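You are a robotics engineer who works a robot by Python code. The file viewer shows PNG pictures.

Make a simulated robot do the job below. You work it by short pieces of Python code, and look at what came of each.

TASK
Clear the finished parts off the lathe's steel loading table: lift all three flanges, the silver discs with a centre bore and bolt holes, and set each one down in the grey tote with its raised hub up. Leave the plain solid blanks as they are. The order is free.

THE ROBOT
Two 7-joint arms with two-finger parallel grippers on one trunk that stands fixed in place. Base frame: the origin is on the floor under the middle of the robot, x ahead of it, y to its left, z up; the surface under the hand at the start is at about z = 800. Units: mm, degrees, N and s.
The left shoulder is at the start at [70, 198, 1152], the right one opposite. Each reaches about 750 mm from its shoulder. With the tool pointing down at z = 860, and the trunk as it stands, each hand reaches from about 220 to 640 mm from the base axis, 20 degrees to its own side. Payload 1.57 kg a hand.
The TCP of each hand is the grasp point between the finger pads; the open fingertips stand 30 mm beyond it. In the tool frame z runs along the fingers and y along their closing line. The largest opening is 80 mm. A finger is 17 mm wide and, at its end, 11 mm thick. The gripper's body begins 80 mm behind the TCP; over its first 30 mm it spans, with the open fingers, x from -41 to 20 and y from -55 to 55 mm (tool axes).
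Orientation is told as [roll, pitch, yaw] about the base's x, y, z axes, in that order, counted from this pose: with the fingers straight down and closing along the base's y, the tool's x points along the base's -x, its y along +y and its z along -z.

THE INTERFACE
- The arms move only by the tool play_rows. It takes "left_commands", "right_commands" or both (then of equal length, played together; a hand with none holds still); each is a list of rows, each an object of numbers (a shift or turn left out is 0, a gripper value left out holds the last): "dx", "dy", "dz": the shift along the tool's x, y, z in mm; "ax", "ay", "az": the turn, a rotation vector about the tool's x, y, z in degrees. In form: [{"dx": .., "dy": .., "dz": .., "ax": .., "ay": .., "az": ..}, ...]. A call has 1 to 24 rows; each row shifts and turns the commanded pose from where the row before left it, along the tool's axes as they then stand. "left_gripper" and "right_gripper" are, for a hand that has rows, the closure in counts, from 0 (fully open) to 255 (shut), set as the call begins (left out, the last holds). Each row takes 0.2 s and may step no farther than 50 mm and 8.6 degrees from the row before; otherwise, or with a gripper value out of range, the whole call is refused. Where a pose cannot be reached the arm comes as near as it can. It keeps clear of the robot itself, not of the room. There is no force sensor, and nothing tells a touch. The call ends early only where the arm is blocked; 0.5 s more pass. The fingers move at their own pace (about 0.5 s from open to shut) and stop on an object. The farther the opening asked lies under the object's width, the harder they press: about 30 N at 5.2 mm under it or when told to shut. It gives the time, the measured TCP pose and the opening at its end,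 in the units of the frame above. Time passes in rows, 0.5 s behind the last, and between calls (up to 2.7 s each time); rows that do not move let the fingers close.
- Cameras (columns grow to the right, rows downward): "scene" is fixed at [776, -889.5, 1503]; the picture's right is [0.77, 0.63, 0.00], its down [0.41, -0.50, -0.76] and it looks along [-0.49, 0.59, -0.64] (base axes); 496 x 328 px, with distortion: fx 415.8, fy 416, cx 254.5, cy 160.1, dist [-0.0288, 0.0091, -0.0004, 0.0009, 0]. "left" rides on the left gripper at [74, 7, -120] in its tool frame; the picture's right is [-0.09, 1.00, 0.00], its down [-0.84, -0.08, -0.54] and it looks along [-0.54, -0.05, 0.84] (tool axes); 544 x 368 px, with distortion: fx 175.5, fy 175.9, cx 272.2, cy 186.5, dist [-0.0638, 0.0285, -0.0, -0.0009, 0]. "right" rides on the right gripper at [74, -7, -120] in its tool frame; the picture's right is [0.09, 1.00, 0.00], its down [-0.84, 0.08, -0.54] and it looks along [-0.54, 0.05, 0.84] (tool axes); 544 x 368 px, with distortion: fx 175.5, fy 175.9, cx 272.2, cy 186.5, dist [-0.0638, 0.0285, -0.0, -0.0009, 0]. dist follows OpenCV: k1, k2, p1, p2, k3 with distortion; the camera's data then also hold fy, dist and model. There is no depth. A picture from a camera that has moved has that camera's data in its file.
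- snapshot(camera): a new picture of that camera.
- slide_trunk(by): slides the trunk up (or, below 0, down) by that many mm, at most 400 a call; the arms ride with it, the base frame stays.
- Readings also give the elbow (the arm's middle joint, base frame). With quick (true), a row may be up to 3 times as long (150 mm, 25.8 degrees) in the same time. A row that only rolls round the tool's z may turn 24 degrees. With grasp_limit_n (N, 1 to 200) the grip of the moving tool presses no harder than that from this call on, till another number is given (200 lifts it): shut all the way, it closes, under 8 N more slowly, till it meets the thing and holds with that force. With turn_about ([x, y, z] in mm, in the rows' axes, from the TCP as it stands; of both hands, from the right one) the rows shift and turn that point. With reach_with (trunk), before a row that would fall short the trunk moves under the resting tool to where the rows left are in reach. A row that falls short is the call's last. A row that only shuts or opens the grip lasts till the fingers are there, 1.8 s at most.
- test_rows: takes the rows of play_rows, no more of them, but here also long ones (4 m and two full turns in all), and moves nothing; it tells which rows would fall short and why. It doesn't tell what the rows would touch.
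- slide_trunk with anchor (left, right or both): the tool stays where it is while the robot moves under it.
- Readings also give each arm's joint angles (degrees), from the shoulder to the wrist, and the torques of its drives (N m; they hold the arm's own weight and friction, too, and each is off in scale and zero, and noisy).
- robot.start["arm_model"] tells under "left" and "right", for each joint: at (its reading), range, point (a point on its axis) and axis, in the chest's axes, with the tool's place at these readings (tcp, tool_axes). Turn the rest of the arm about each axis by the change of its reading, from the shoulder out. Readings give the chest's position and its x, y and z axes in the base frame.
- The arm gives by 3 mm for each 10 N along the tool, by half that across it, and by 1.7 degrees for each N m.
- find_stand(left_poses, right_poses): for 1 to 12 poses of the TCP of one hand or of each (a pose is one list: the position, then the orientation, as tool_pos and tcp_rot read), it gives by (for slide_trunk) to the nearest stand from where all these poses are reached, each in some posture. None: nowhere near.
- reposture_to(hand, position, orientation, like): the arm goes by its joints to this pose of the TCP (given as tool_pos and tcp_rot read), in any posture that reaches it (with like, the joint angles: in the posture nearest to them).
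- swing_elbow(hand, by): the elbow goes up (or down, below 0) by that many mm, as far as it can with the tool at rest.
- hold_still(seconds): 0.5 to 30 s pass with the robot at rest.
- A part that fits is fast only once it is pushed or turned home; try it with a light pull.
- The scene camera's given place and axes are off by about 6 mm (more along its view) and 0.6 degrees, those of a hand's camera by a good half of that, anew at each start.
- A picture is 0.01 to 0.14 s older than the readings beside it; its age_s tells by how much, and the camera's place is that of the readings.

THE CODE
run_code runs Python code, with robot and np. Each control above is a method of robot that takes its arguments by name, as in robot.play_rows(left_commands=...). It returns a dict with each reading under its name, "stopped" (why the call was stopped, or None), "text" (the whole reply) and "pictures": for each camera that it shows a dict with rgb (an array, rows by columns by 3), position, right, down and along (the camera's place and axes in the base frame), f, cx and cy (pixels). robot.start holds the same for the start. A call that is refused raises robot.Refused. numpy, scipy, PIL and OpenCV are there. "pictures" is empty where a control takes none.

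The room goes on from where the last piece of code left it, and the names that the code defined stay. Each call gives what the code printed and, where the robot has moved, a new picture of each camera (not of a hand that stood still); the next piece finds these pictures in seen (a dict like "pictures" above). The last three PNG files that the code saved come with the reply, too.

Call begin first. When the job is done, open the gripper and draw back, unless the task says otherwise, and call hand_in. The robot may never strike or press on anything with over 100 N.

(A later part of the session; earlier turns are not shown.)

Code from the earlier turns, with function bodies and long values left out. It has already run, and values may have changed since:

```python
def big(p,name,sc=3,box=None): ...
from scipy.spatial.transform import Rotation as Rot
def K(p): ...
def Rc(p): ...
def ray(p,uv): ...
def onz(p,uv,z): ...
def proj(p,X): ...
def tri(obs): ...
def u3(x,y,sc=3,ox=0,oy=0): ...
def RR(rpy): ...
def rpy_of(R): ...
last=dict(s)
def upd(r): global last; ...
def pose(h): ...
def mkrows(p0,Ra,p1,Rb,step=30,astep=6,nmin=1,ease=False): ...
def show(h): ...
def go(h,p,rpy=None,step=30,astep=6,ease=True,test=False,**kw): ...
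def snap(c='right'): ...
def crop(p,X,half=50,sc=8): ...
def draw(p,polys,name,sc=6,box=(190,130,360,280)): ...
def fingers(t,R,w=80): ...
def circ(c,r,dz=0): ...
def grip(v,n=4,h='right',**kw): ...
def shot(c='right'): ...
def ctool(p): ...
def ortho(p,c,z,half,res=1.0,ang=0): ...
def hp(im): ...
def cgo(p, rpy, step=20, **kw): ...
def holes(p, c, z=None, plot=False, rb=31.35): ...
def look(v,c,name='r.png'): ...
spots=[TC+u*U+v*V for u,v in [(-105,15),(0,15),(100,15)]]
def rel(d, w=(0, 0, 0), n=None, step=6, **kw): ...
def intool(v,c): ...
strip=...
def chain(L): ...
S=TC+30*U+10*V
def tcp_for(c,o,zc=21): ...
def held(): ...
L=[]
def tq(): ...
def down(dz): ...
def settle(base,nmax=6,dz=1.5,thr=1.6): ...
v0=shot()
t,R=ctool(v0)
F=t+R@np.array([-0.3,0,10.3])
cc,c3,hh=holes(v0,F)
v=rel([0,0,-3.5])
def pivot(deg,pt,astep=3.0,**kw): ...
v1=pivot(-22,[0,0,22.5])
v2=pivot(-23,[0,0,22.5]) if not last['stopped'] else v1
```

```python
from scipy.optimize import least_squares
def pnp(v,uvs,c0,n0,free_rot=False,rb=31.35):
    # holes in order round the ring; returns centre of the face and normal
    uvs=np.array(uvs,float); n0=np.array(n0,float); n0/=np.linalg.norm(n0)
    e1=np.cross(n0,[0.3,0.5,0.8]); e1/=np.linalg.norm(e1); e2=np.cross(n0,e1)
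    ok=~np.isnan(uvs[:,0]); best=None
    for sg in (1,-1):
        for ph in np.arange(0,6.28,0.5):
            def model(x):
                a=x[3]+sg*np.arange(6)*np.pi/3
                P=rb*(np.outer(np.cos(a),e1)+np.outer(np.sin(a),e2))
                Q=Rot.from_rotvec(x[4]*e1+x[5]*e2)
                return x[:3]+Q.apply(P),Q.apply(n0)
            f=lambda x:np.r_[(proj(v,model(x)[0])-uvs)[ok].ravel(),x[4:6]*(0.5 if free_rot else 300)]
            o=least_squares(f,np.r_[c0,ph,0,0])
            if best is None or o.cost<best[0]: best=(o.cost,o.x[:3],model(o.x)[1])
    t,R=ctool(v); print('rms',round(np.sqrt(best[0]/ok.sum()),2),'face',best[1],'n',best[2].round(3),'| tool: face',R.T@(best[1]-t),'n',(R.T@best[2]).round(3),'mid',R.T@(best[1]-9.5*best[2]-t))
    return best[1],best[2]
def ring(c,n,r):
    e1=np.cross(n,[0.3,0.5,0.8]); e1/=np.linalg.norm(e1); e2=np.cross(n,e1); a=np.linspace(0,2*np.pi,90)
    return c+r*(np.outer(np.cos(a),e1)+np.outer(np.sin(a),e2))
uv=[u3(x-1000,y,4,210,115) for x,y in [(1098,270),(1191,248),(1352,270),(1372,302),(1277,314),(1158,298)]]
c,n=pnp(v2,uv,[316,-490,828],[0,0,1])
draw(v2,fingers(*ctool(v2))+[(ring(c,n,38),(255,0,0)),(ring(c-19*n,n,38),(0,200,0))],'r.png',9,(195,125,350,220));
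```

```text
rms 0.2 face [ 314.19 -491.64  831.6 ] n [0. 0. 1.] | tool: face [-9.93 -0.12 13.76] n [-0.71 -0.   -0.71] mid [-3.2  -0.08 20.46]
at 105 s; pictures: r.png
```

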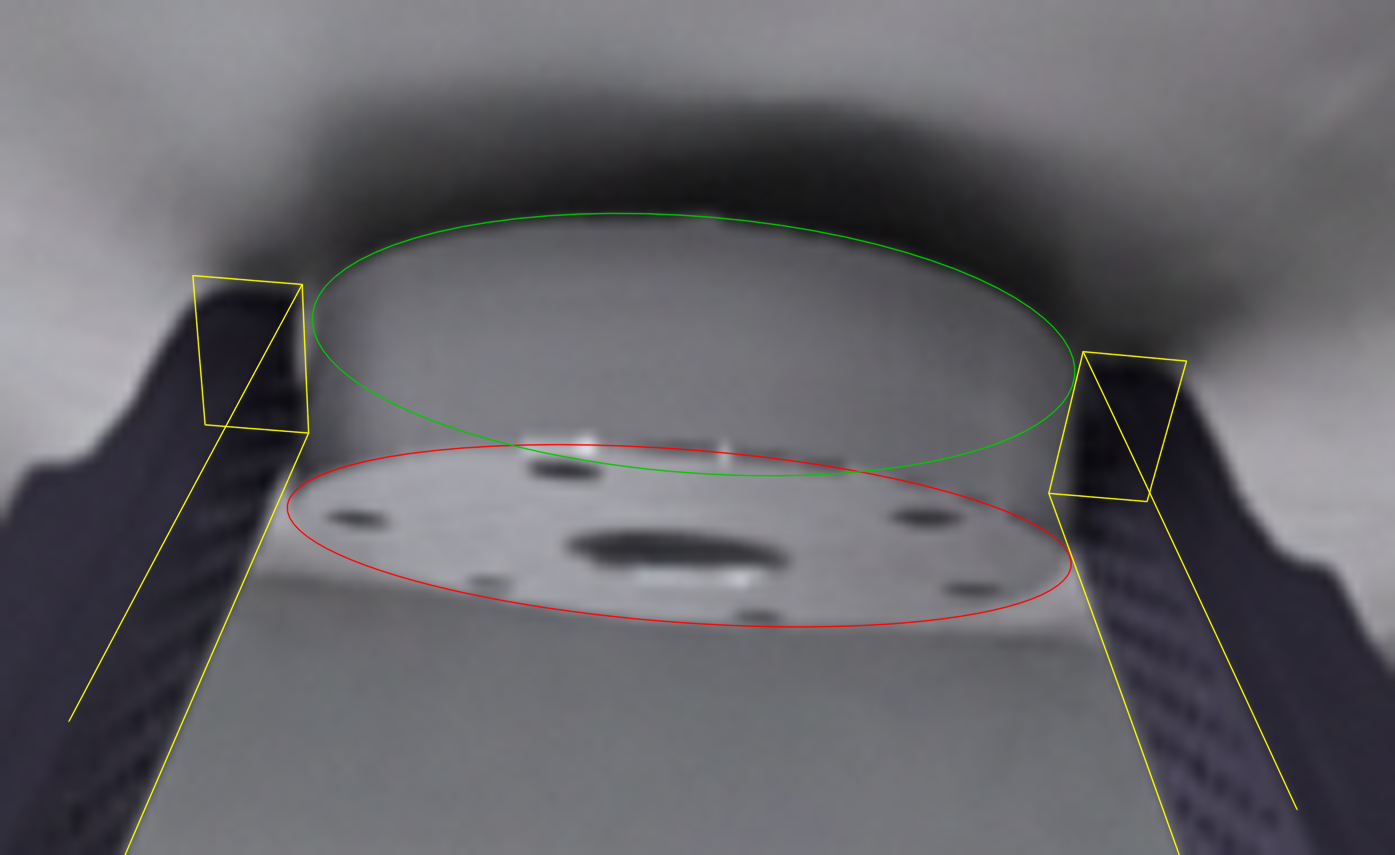

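```python
def wmove(d,step=6,**kw):
    t,R=pose('right'); return rel(R.T@np.array(d,float),step=step,**kw)
v=wmove([0,0,2.2])
grip(255,5); h0=shot()
v=wmove([0,0,36],step=8); h1=v
L=[h0,h1]
PM=[-1.,0,21.5]
for a in (30,30,30):
    if not held(): break
    v=pivot(a,PM); L.append(v)
strip(L[:1]+L[2:]); big(shot('scene'),'s.png',6,(130,110,330,270))
```

```text
right t 105.3 pos [302.8, -503.3, 832.8] rot [-0.4, -44.9, 45.2] w 80.0 stopped None
   q [-32.1, 44.1, 59.4, 95.6, 96.7, -94.9, -71.1] tq [-0.14, 9.83, 5.2, 3.88, 0.2, 0.31, 0.0] elbow [-6.1, -390.2, 955.4] chest [1.6, -0.5, 1098.3]
   cam tcp [ 303.54 -503.27  836.66] [ -0.24 -45.09  45.18]
right t 106.7 pos [302.4, -503.1, 833.7] rot [-0.2, -45.0, 45.1] w 75.0 stopped None
   q [-32.1, 44.1, 59.5, 95.5, 96.8, -95.1, -71.1] tq [-0.25, 9.85, 4.87, 3.73, 0.15, 0.45, 0.03] elbow [-5.8, -391.0, 956.7] chest [1.4, -0.4, 1098.3]
right t 108.6 pos [302.0, -504.5, 869.1] rot [0.0, -45.4, 45.0] w 75.0 stopped None
   q [-33.5, 46.0, 64.4, 98.1, 99.8, -98.1, -66.6] tq [-0.14, 10.26, 5.33, 3.59, 0.4, 0.44, 0.02] elbow [-5.2, -393.9, 963.1] chest [0.5, -1.3, 1096.7]
   cam tcp [ 303.09 -503.87  872.22] [  0.08 -45.41  44.94]
right t 111.1 pos [309.6, -496.7, 874.2] rot [0.0, -15.1, 44.9] w 75.0 stopped None
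   q [-41.3, 57.1, 58.7, 112.8, 83.2, -99.9, -48.3] tq [0.89, 8.02, 6.53, 2.83, -0.42, 0.27, -0.02] elbow [5.0, -420.7, 1002.6] chest [0.7, -1.2, 1096.7]
   cam tcp [ 311.12 -493.4   877.02] [  0.12 -15.29  45.01] pt [ 315.78 -488.68  856.55]
right t 113.4 pos [316.7, -489.3, 875.5] rot [0.1, 14.6, 45.0] w 75.0 stopped None
   q [-46.7, 76.6, 47.3, 115.8, 74.2, -106.3, -30.6] tq [3.86, 6.64, 6.75, 1.01, -0.83, -0.13, -0.03] elbow [56.3, -445.2, 1057.6] chest [1.0, -1.0, 1096.7]
   cam tcp [ 318.17 -487.11  878.31] [ 0.09 14.52 44.96] pt [ 315.02 -490.21  857.25]
right t 115.9 pos [323.6, -481.4, 868.9] rot [-0.3, 44.7, 44.8] w 75.0 stopped None
   q [-48.9, 109.8, 25.0, 108.5, 83.5, -105.2, -14.0] tq [6.88, 5.37, 5.4, -0.58, -0.92, -0.8, -0.04] elbow [157.8, -430.3, 1140.5] chest [2.2, -0.3, 1098.4]
   cam tcp [ 325.94 -478.55  871.37] [-0.23 44.62 44.76] pt [ 315.78 -488.75  855.37]
at 116 s; pictures: scene, right, r.png, s.png
```

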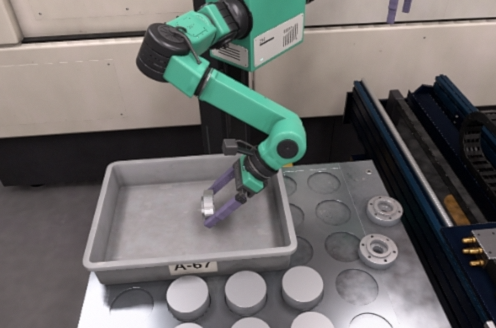

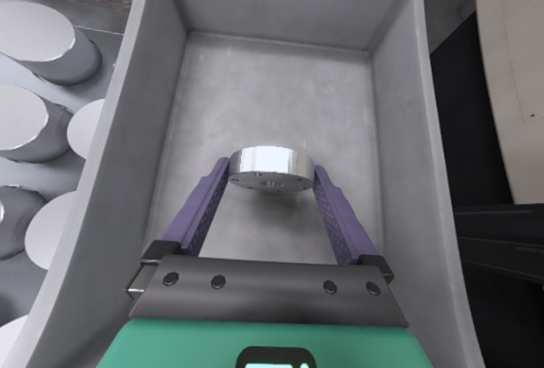

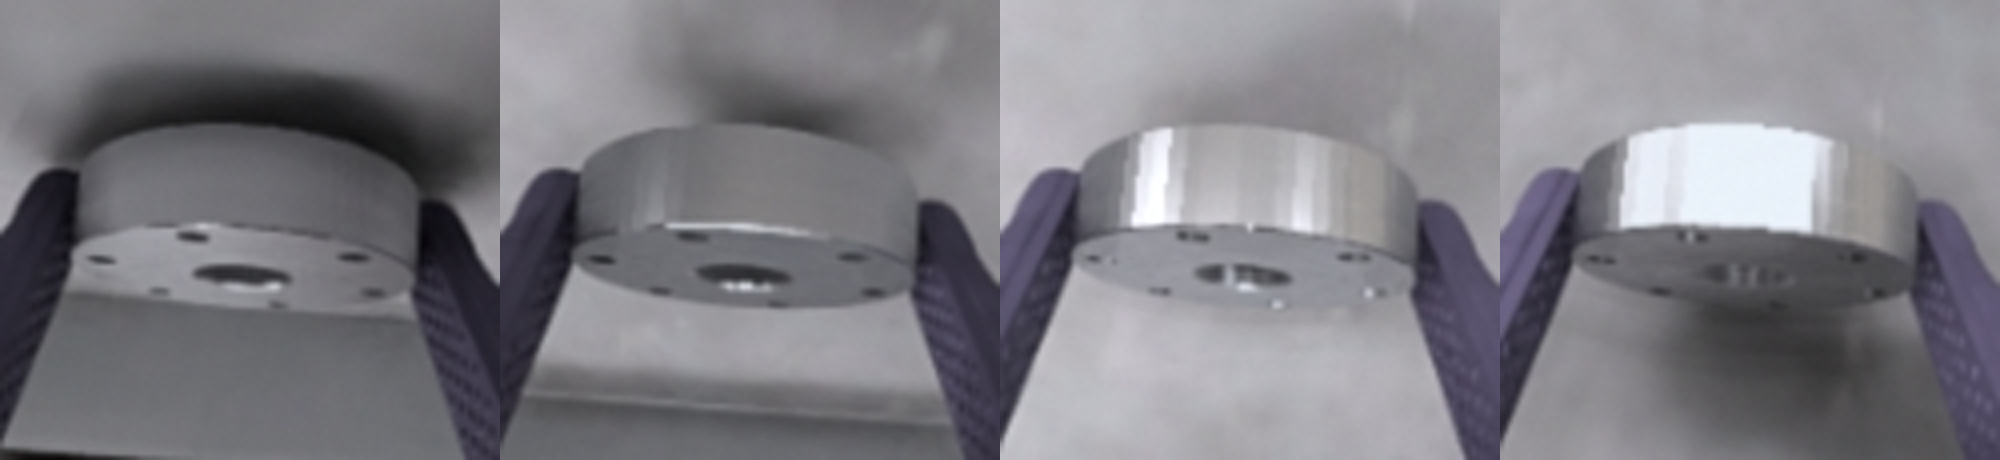

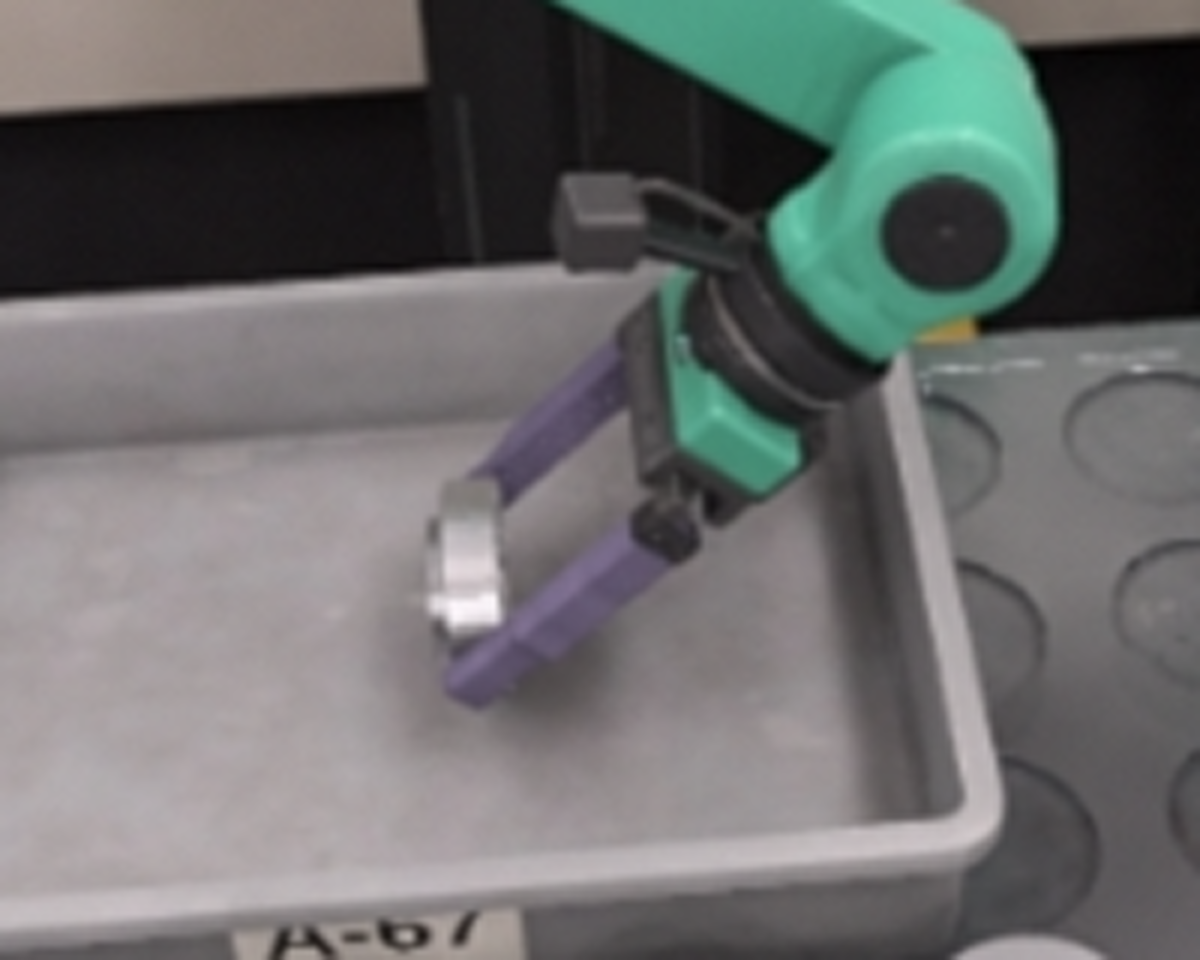

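```python
def pnp_tool_check(v,uv): 
    t,R=ctool(v); return pnp(v,uv,t+R@np.array([-8,0,15]),R@np.array([-.707,0,-.707]),free_rot=True)
uvh=[u3(x,y,4,210,115) for x,y in [(101,260),(193,236),(353,257),(373,293),(278,304),(160,290)]]
pnp_tool_check(h0,uvh); print(rpy_of(ctool(h0)[1]))
pnp_tool_check(v,uvh)
v=pivot(0.4,PM)
v=wmove([0,0,-5]); b=[tq()]
down(1.5); b.append(tq()); print(b)
v=settle(np.mean(b,0),nmax=9,dz=1.3,thr=1.3)
strip([h0,v]); big(shot('scene'),'s.png',6,(130,110,330,270))
```

```text
rms 0.11 face [ 315.02 -491.18  831.96] n [0. 0. 1.] | tool: face [-8.46  0.08 15.82] n [-0.71 -0.   -0.7 ] mid [-1.71  0.11 22.5 ]
[ -0.1  -45.08  45.1 ]
rms 0.11 face [ 322.31 -482.1   854.18] n [0.71 0.7  0.  ] | tool: face [-8.46  0.1  15.8 ] n [-0.71 -0.   -0.7 ] mid [-1.71  0.14 22.48]
right t 116.6 pos [323.8, -482.6, 869.9] rot [-0.2, 45.1, 45.0] w 75.0 stopped None
   q [-48.6, 111.3, 23.8, 108.0, 84.6, -104.3, -13.9] tq [6.07, 6.47, 5.56, -1.33, -0.72, -0.65, -0.02] elbow [162.7, -427.4, 1148.7] chest [1.9, -1.1, 1099.3]
   cam tcp [ 326.14 -478.04  872.77] [ 0.06 45.15 45.05] pt [ 315.86 -488.31  856.9 ]
right t 117.3 pos [323.1, -481.0, 865.3] rot [-0.1, 45.2, 45.0] w 75.0 stopped None
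   q [-47.1, 114.2, 19.8, 107.7, 86.6, -101.0, -13.5] tq [7.05, 6.0, 5.19, -1.24, -0.77, -0.76, 0.01] elbow [169.1, -423.0, 1155.7] chest [2.1, -1.0, 1099.6]
   cam tcp [ 326.82 -478.46  867.17] [-0.16 45.18 44.89]
[array([ 7.05,  6.  ,  5.19, -1.24, -0.77, -0.76,  0.01]), array([ 6.71,  6.08,  5.  , -1.3 , -0.79, -0.72,  0.05])]
0 read z 863.0 cam z 863.9 w 75.0 tq [ 6.42  6.58  5.02 -1.24 -0.82 -0.7   0.06] drop 0.03
1 read z 861.5 cam z 863.8 w 75.0 tq [ 6.74  6.42  5.   -1.4  -0.79 -0.68  0.02] drop -0.1
2 read z 860.1 cam z 861.2 w 75.0 tq [ 6.52  6.39  5.02 -1.16 -0.72 -0.74  0.04] drop 0.08
3 read z 858.6 cam z 860.8 w 75.0 tq [ 6.62  5.74  4.75 -1.43 -0.81 -0.68  0.01] drop 0.49
4 read z 858.4 cam z 859.5 w 75.0 tq [ 6.57  6.41  4.99 -1.2  -0.77 -0.69  0.03] drop 0.05
5 read z 856.2 cam z 857.7 w 75.0 tq [ 6.95  6.41  4.84 -1.37 -0.82 -0.69  0.03] drop -0.15
6 read z 854.8 cam z 858.4 w 75.0 tq [ 6.89  6.    4.75 -1.6  -0.77 -0.66  0.01] drop 0.14
7 read z 854.6 cam z 856.7 w 75.0 tq [ 5.08  5.1   4.04 -0.77 -0.2  -0.23  0.03] drop 2.28
at 122 s; pictures: scene, right, r.png, s.png
```

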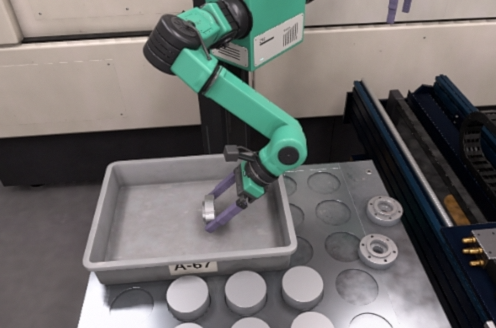

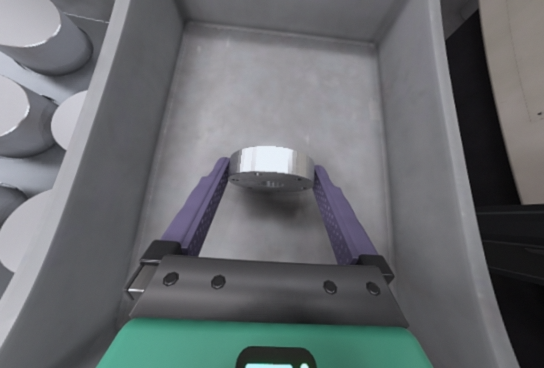

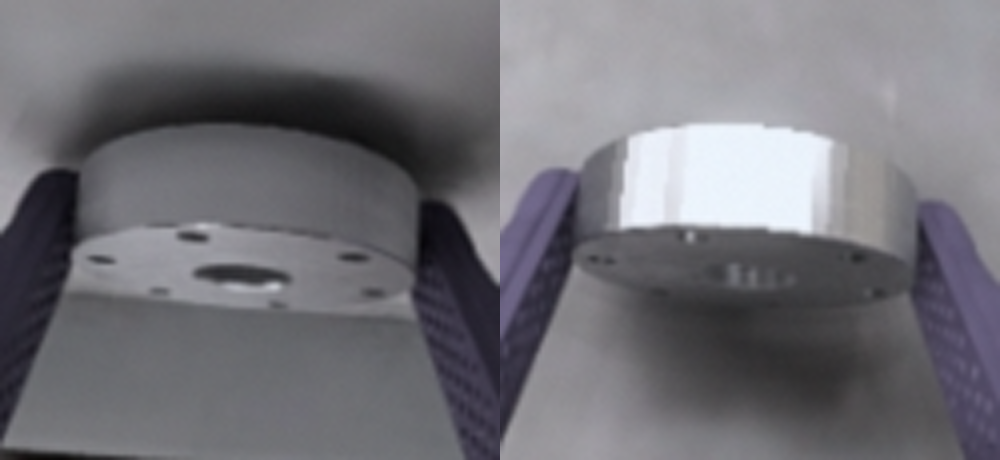

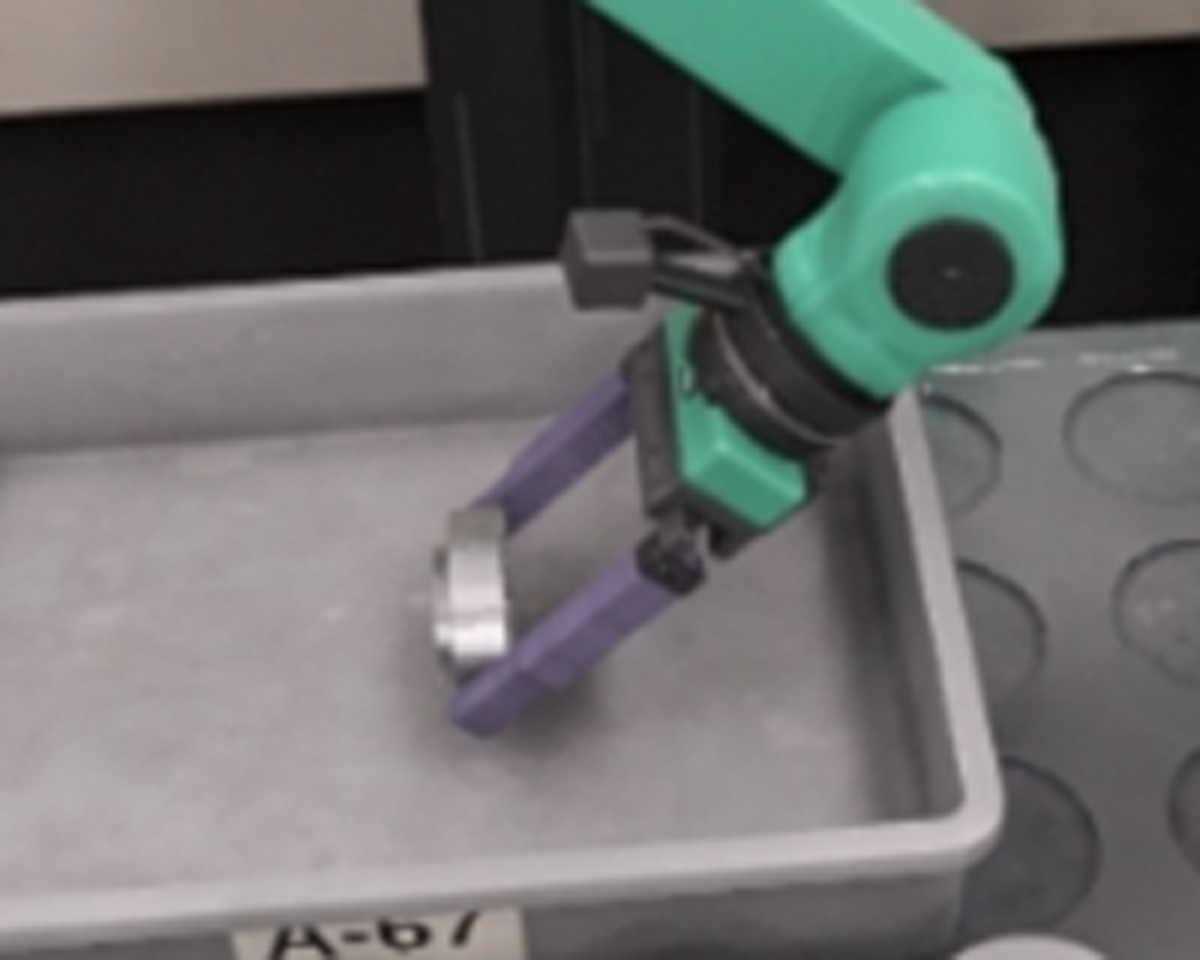

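```python
down(-0.5)
grip(0,4); k0=shot(); k0s=shot('scene')
L=[k0]; Ls=[k0s]
strip([v,k0]); big(k0s,'s.png',6,(130,110,330,270))
```

```text
right t 123.0 pos [325.3, -481.3, 854.8] rot [0.0, 45.2, 45.0] w 80.0 stopped None
   q [-48.3, 116.8, 18.0, 106.7, 88.1, -97.6, -12.9] tq [6.36, 5.74, 4.43, -1.24, -0.6, -0.49, 0.0] elbow [175.5, -417.0, 1161.9] chest [3.2, -0.1, 1098.7]
at 123 s; pictures: scene, right, r.png, s.png
```

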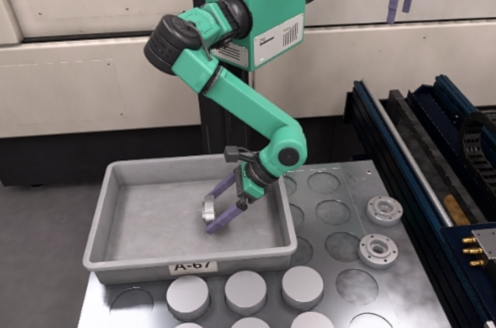

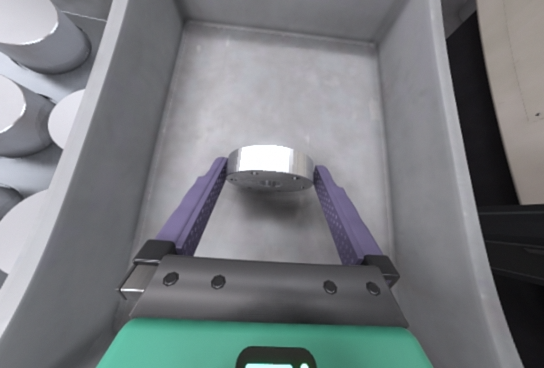

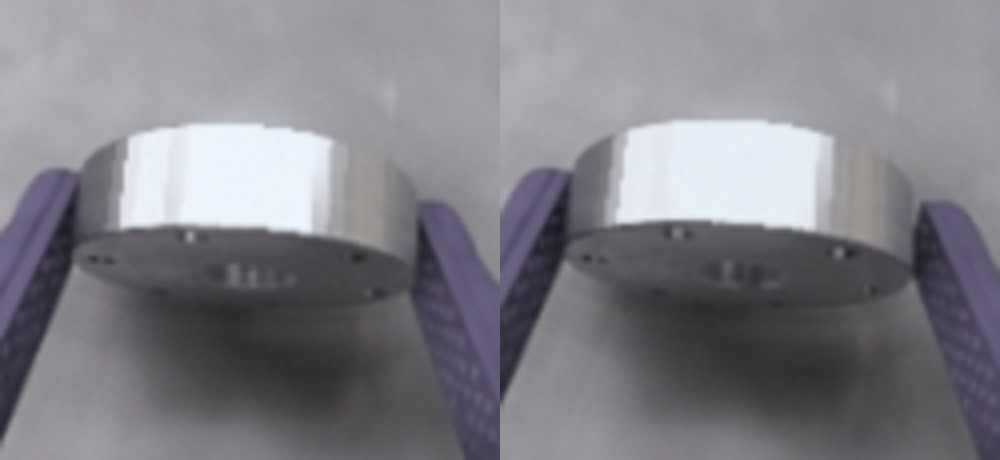

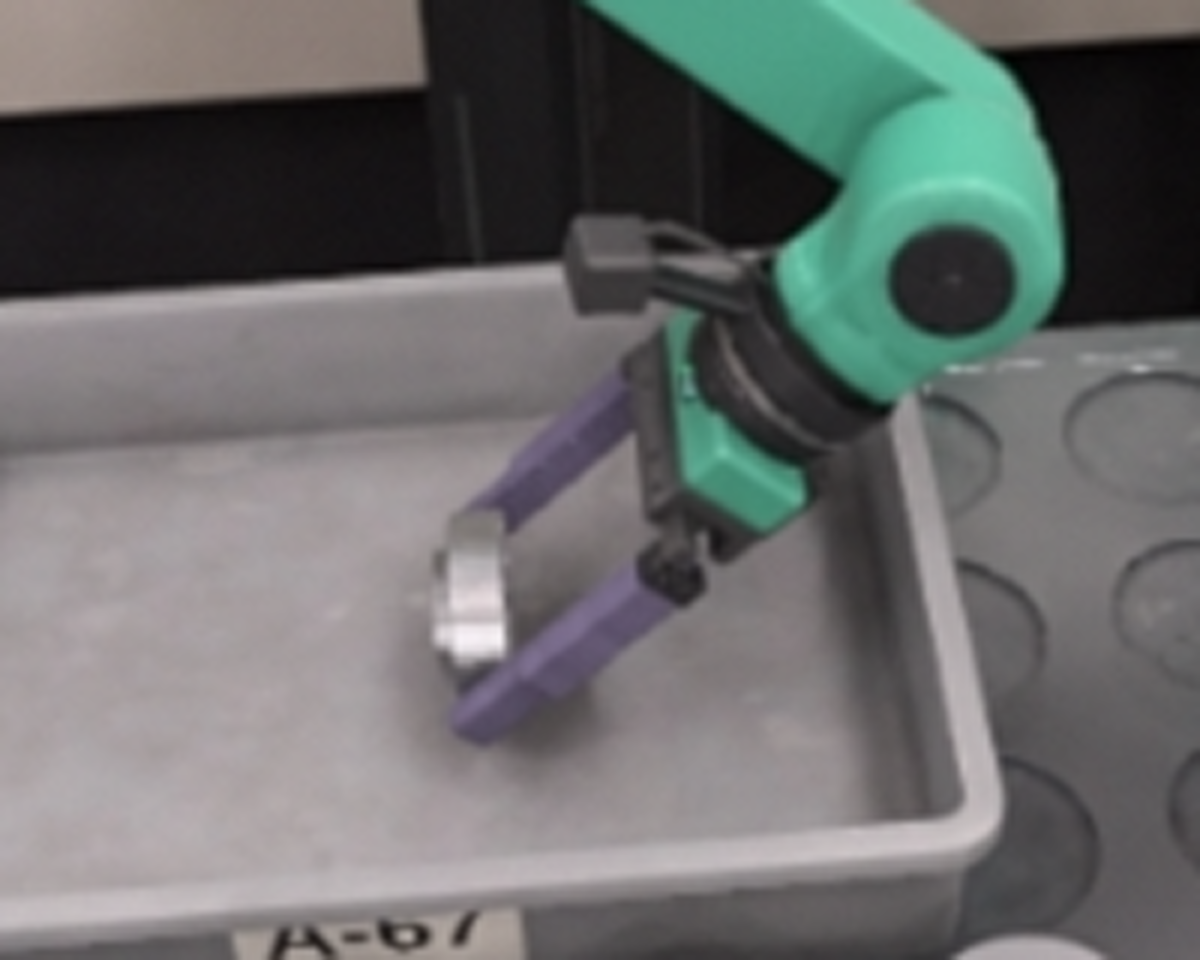

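```python
PM=[0,0,22.]
L=[k0]
for a in (-22.5,-22.5):
    v=pivot(a,PM,astep=2.2); L.append(v)
    if last['stopped']: break
strip(L); big(shot('scene'),'s.png',6,(110,110,310,270))
```

```text
right t 125.5 pos [318.5, -486.8, 858.3] rot [-0.1, 23.0, 44.9] w 80.0 stopped None
   q [-22.4, 78.3, 17.9, 113.7, 67.7, -110.5, -27.1] tq [4.24, 9.19, 5.77, 1.1, -0.66, -0.07, 0.05] elbow [78.0, -443.5, 1050.0] chest [2.6, -0.3, 1098.7]
   cam tcp [ 321.5  -484.55  860.88] [-0.09 22.98 44.85] pt [ 315.44 -490.63  840.63]
right t 128.2 pos [312.5, -493.4, 860.6] rot [-0.4, 0.4, 44.9] w 80.0 stopped None
   q [-34.9, 61.8, 45.1, 115.3, 71.1, -105.3, -40.6] tq [2.43, 8.72, 5.52, 1.96, -0.5, 0.2, 0.06] elbow [26.9, -429.0, 1004.8] chest [2.4, -0.3, 1098.7]
   cam tcp [ 315.12 -490.33  864.45] [-0.24  0.33 44.91] pt [ 315.1  -490.49  842.45]
at 128 s; pictures: scene, right, r.png, s.png
```

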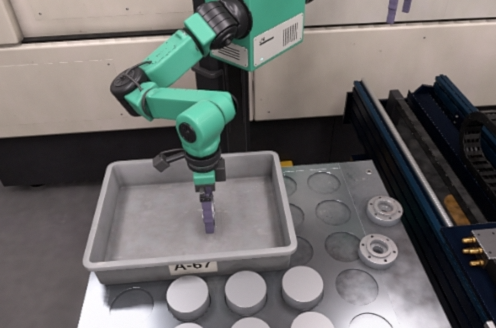

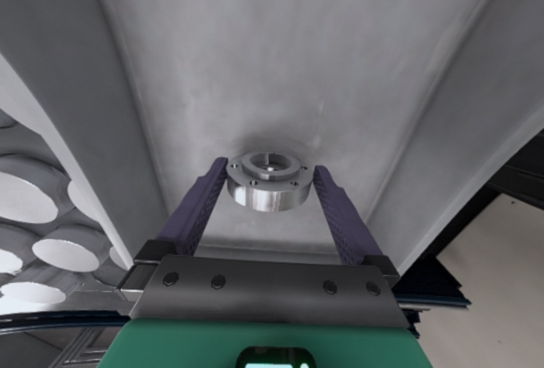

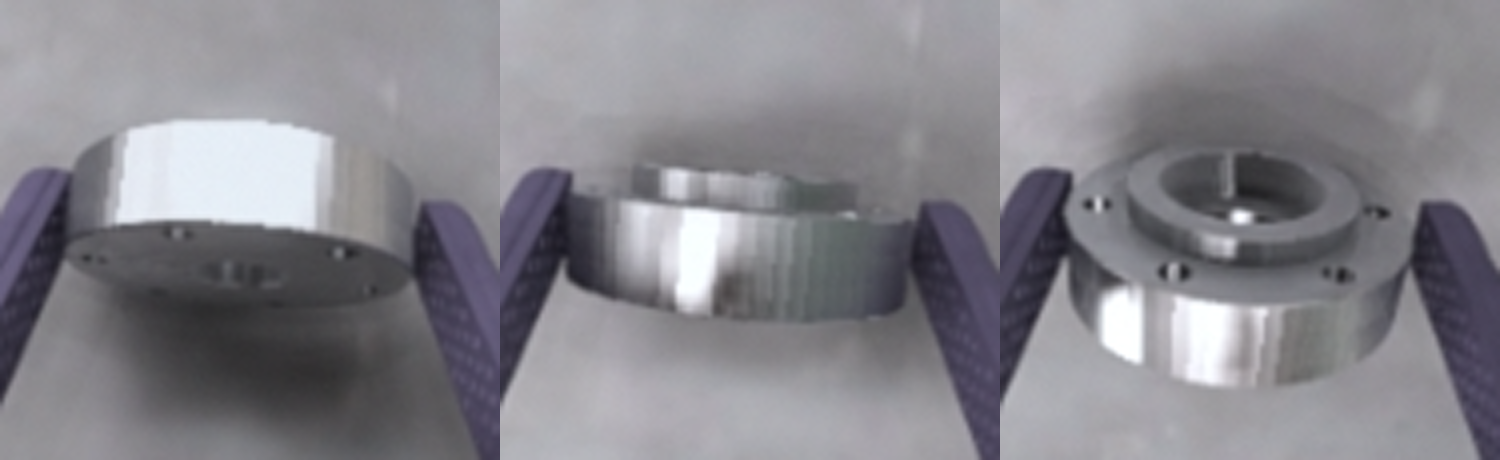

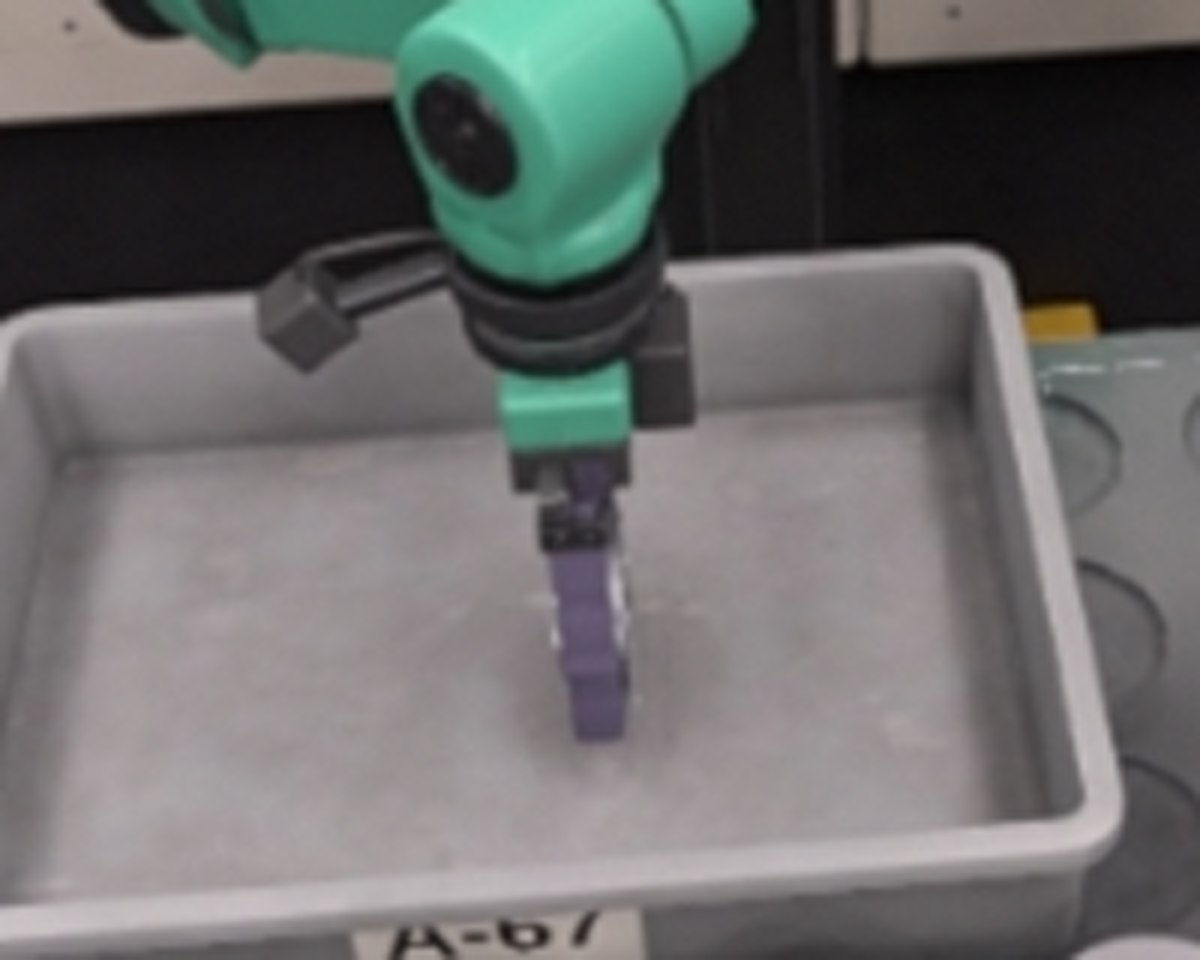

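```python
v=rel([0,-1.0,0]); L=[v]
for a in (-22.5,-22.7):
    v=pivot(a,PM,astep=2.2); L.append(v)
    if last['stopped']: break
strip(L); big(shot('scene'),'s.png',6,(90,110,290,270))
```

```text
right t 128.9 pos [315.1, -492.7, 860.6] rot [-0.4, 0.4, 44.9] w 80.0 stopped None
   q [-34.8, 62.1, 44.9, 115.0, 71.2, -105.1, -40.7] tq [1.49, 7.76, 6.02, 2.4, -0.69, 0.02, 0.05] elbow [30.5, -426.5, 1005.5] chest [2.3, -0.8, 1098.8]
   cam tcp [ 315.77 -491.28  864.19] [-0.2   0.3  44.96]
right t 131.5 pos [306.8, -500.2, 858.2] rot [-0.5, -22.2, 45.1] w 80.0 stopped None
   q [-34.3, 50.6, 56.6, 110.0, 82.2, -100.2, -54.2] tq [1.03, 8.32, 5.39, 2.93, -0.18, 0.37, -0.04] elbow [3.1, -411.9, 972.9] chest [2.7, -1.6, 1097.6]
   cam tcp [ 309.25 -498.27  862.83] [ -0.32 -22.23  44.98] pt [ 315.22 -492.47  842.47]
right t 133.9 pos [302.0, -504.3, 853.6] rot [-0.6, -44.8, 45.2] w 80.0 stopped None
   q [-29.1, 43.6, 62.2, 97.5, 95.3, -99.6, -68.1] tq [0.06, 9.24, 5.07, 3.78, 0.25, 0.29, -0.03] elbow [0.9, -390.7, 953.5] chest [2.5, -1.8, 1098.0]
   cam tcp [ 302.89 -504.42  856.7 ] [ -0.39 -44.83  45.28] pt [ 313.91 -493.5   841.1 ]
at 134 s; pictures: scene, right, r.png, s.png
```

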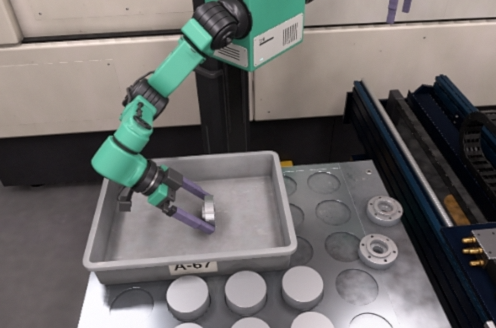

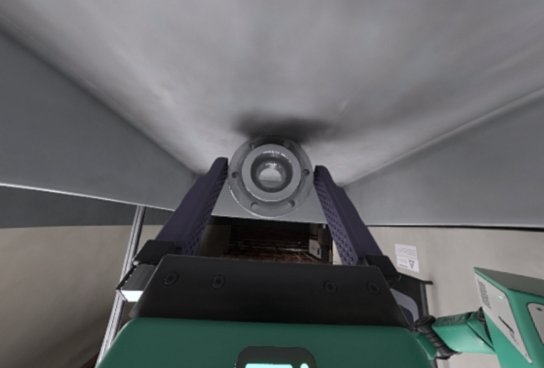

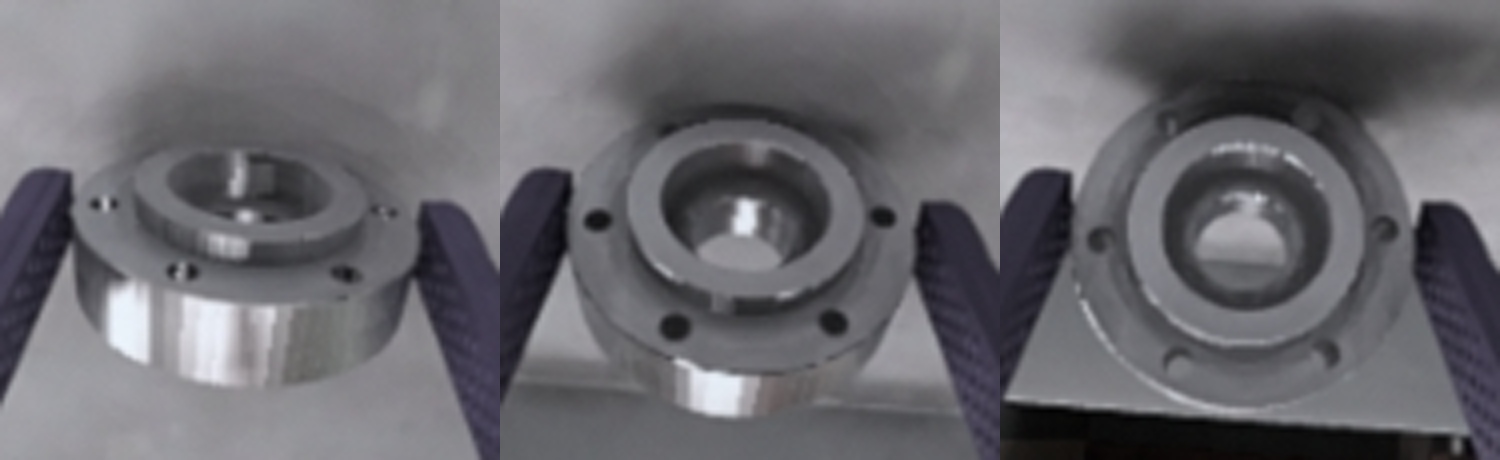

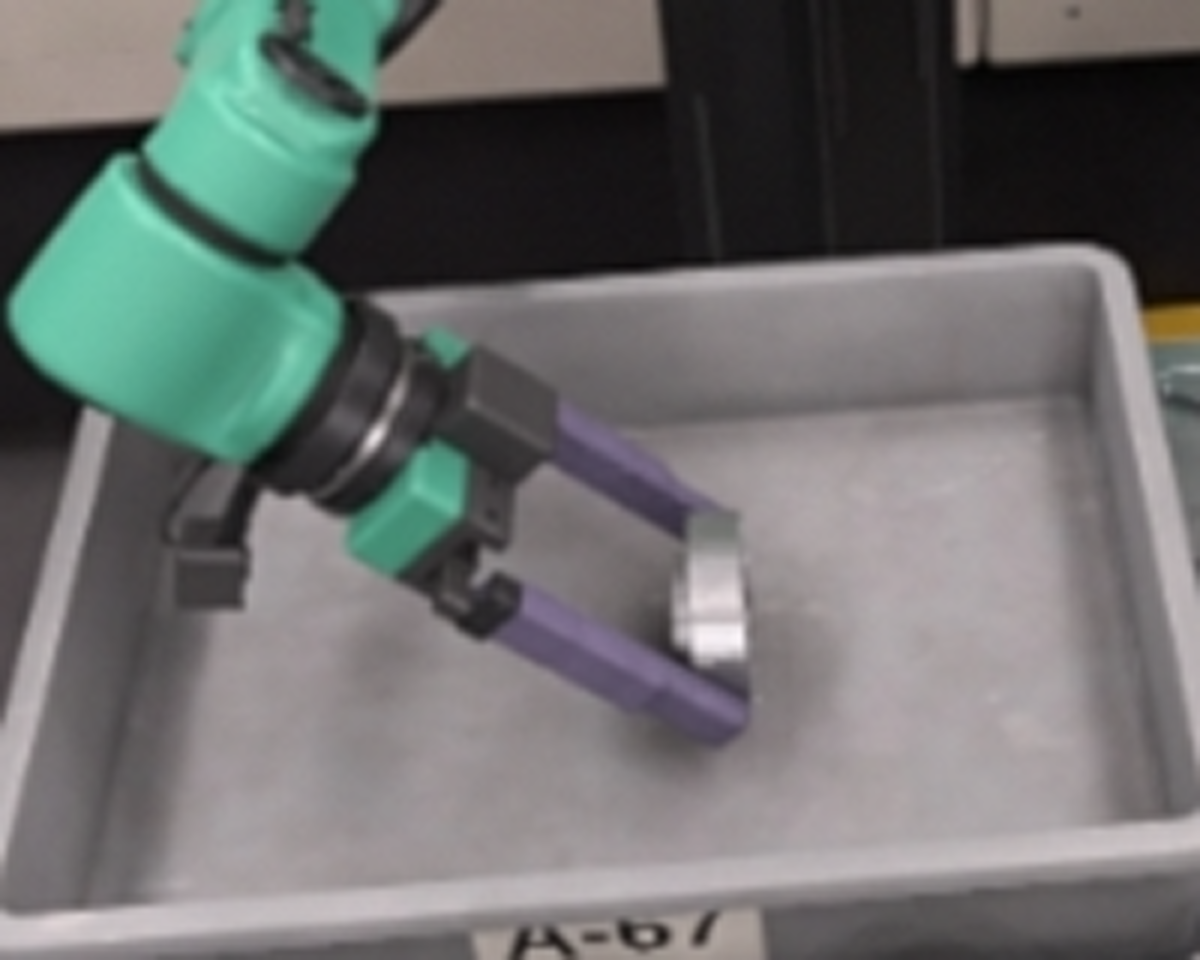

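```python
uv=[u3(x-1000,y,4,210,115) for x,y in [(1100,239),(1168,124),(1310,117),(1384,230),(1326,353),(1177,360)]]
c,n=pnp(v,uv,[310,-498,842],[-.707,-.707,0])
draw(v,fingers(*ctool(v))+[(ring(c,n,38),(255,0,0)),(ring(c-19*n,n,38),(0,200,0))],'r.png',9,(195,120,350,230));
```

```text
rms 0.39 face [ 311.44 -496.35  843.18] n [-0.71 -0.71 -0.  ] | tool: face [ 1.21 -0.28 17.87] n [ 0.71  0.   -0.7 ] mid [-5.53 -0.28 24.57]
at 134 s; pictures: r.png
```

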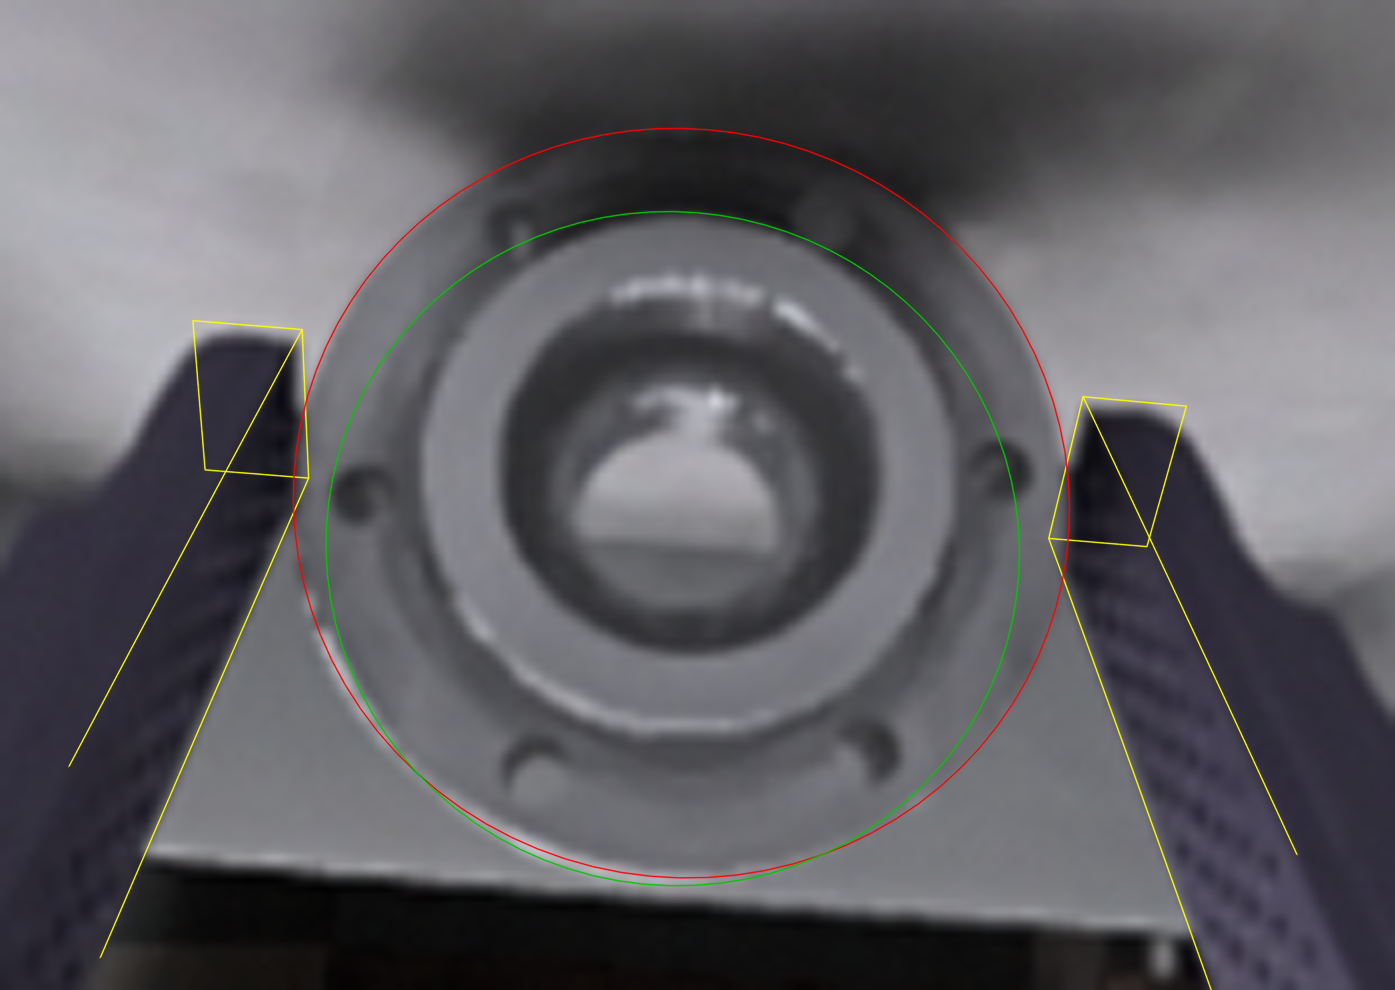

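```python
v=rel([-1.0,0,-0.5])
grip(255,5); m0=shot(); L=[m0]
v=wmove([0,0,8],step=4)
PM=[-3,0,24.5]
for a in (30,30,30):
    if not held(): break
    v=pivot(a,PM); L.append(v)
strip(L); big(shot('scene'),'s.png',6,(130,110,330,270))
o=[0,45,45]
chain([(tcp_for([*spots[0],848],o,24),o),(tcp_for([*spots[0],812],o,24),o)])
```

```text
right t 134.4 pos [303.5, -504.4, 854.7] rot [-0.6, -44.8, 45.2] w 80.0 stopped None
   q [-29.0, 43.7, 62.1, 97.6, 95.3, -99.6, -67.9] tq [0.04, 10.28, 4.53, 3.92, 0.2, 0.4, 0.05] elbow [3.1, -391.2, 949.6] chest [2.5, -1.7, 1098.0]
   cam tcp [ 302.62 -503.4   858.36] [ -0.51 -44.9   45.37]
right t 135.8 pos [303.4, -504.5, 854.6] rot [-0.4, -44.8, 45.2] w 74.8 stopped None
   q [-29.0, 43.8, 62.0, 97.4, 95.4, -99.7, -67.8] tq [-0.32, 10.13, 4.61, 3.9, 0.27, 0.44, 0.0] elbow [3.1, -391.2, 949.6] chest [2.4, -1.7, 1098.0]
right t 136.8 pos [303.1, -504.0, 864.2] rot [-0.3, -44.8, 44.9] w 74.8 stopped None
   q [-29.0, 44.1, 63.0, 98.3, 95.9, -100.5, -66.6] tq [0.45, 10.36, 5.07, 4.02, 0.43, 0.44, -0.01] elbow [2.8, -387.5, 951.2] chest [2.8, -2.0, 1097.9]
   cam tcp [ 304.44 -504.67  866.5 ] [ -0.21 -44.82  45.03]
right t 139.1 pos [310.1, -496.1, 871.0] rot [-0.2, -15.1, 44.9] w 74.8 stopped None
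   q [-36.1, 55.1, 55.8, 112.6, 80.3, -102.3, -48.8] tq [1.16, 8.4, 6.23, 3.04, -0.43, 0.29, -0.01] elbow [7.1, -416.6, 986.4] chest [3.0, -1.9, 1097.9]
   cam tcp [ 311.64 -495.52  874.65] [ -0.21 -15.15  44.94] pt [ 318.29 -489.02  851.79]
right t 141.4 pos [319.4, -488.5, 872.1] rot [-0.4, 15.0, 44.9] w 74.8 stopped None
   q [-40.5, 76.1, 41.1, 115.5, 72.3, -107.1, -30.3] tq [3.1, 7.93, 6.42, 1.49, -0.95, -0.23, 0.04] elbow [59.1, -446.1, 1053.7] chest [2.2, -1.2, 1097.4]
   cam tcp [ 323.53 -486.9   873.96] [-0.49 15.05 44.79] pt [ 321.22 -489.49  849.52]
right t 143.7 pos [326.7, -478.7, 867.7] rot [-0.4, 45.1, 44.6] w 74.8 stopped None
   q [-48.2, 112.8, 23.1, 107.6, 85.8, -103.4, -13.6] tq [7.25, 5.65, 5.38, -1.08, -0.88, -0.79, -0.03] elbow [163.9, -424.4, 1148.4] chest [2.8, -0.1, 1094.7]
   cam tcp [ 331.14 -475.51  869.67] [-0.44 44.87 44.57] pt [ 320.48 -486.28  850.2 ]
every row is in reach
at 144 s; pictures: scene, right, r.png, s.png
```

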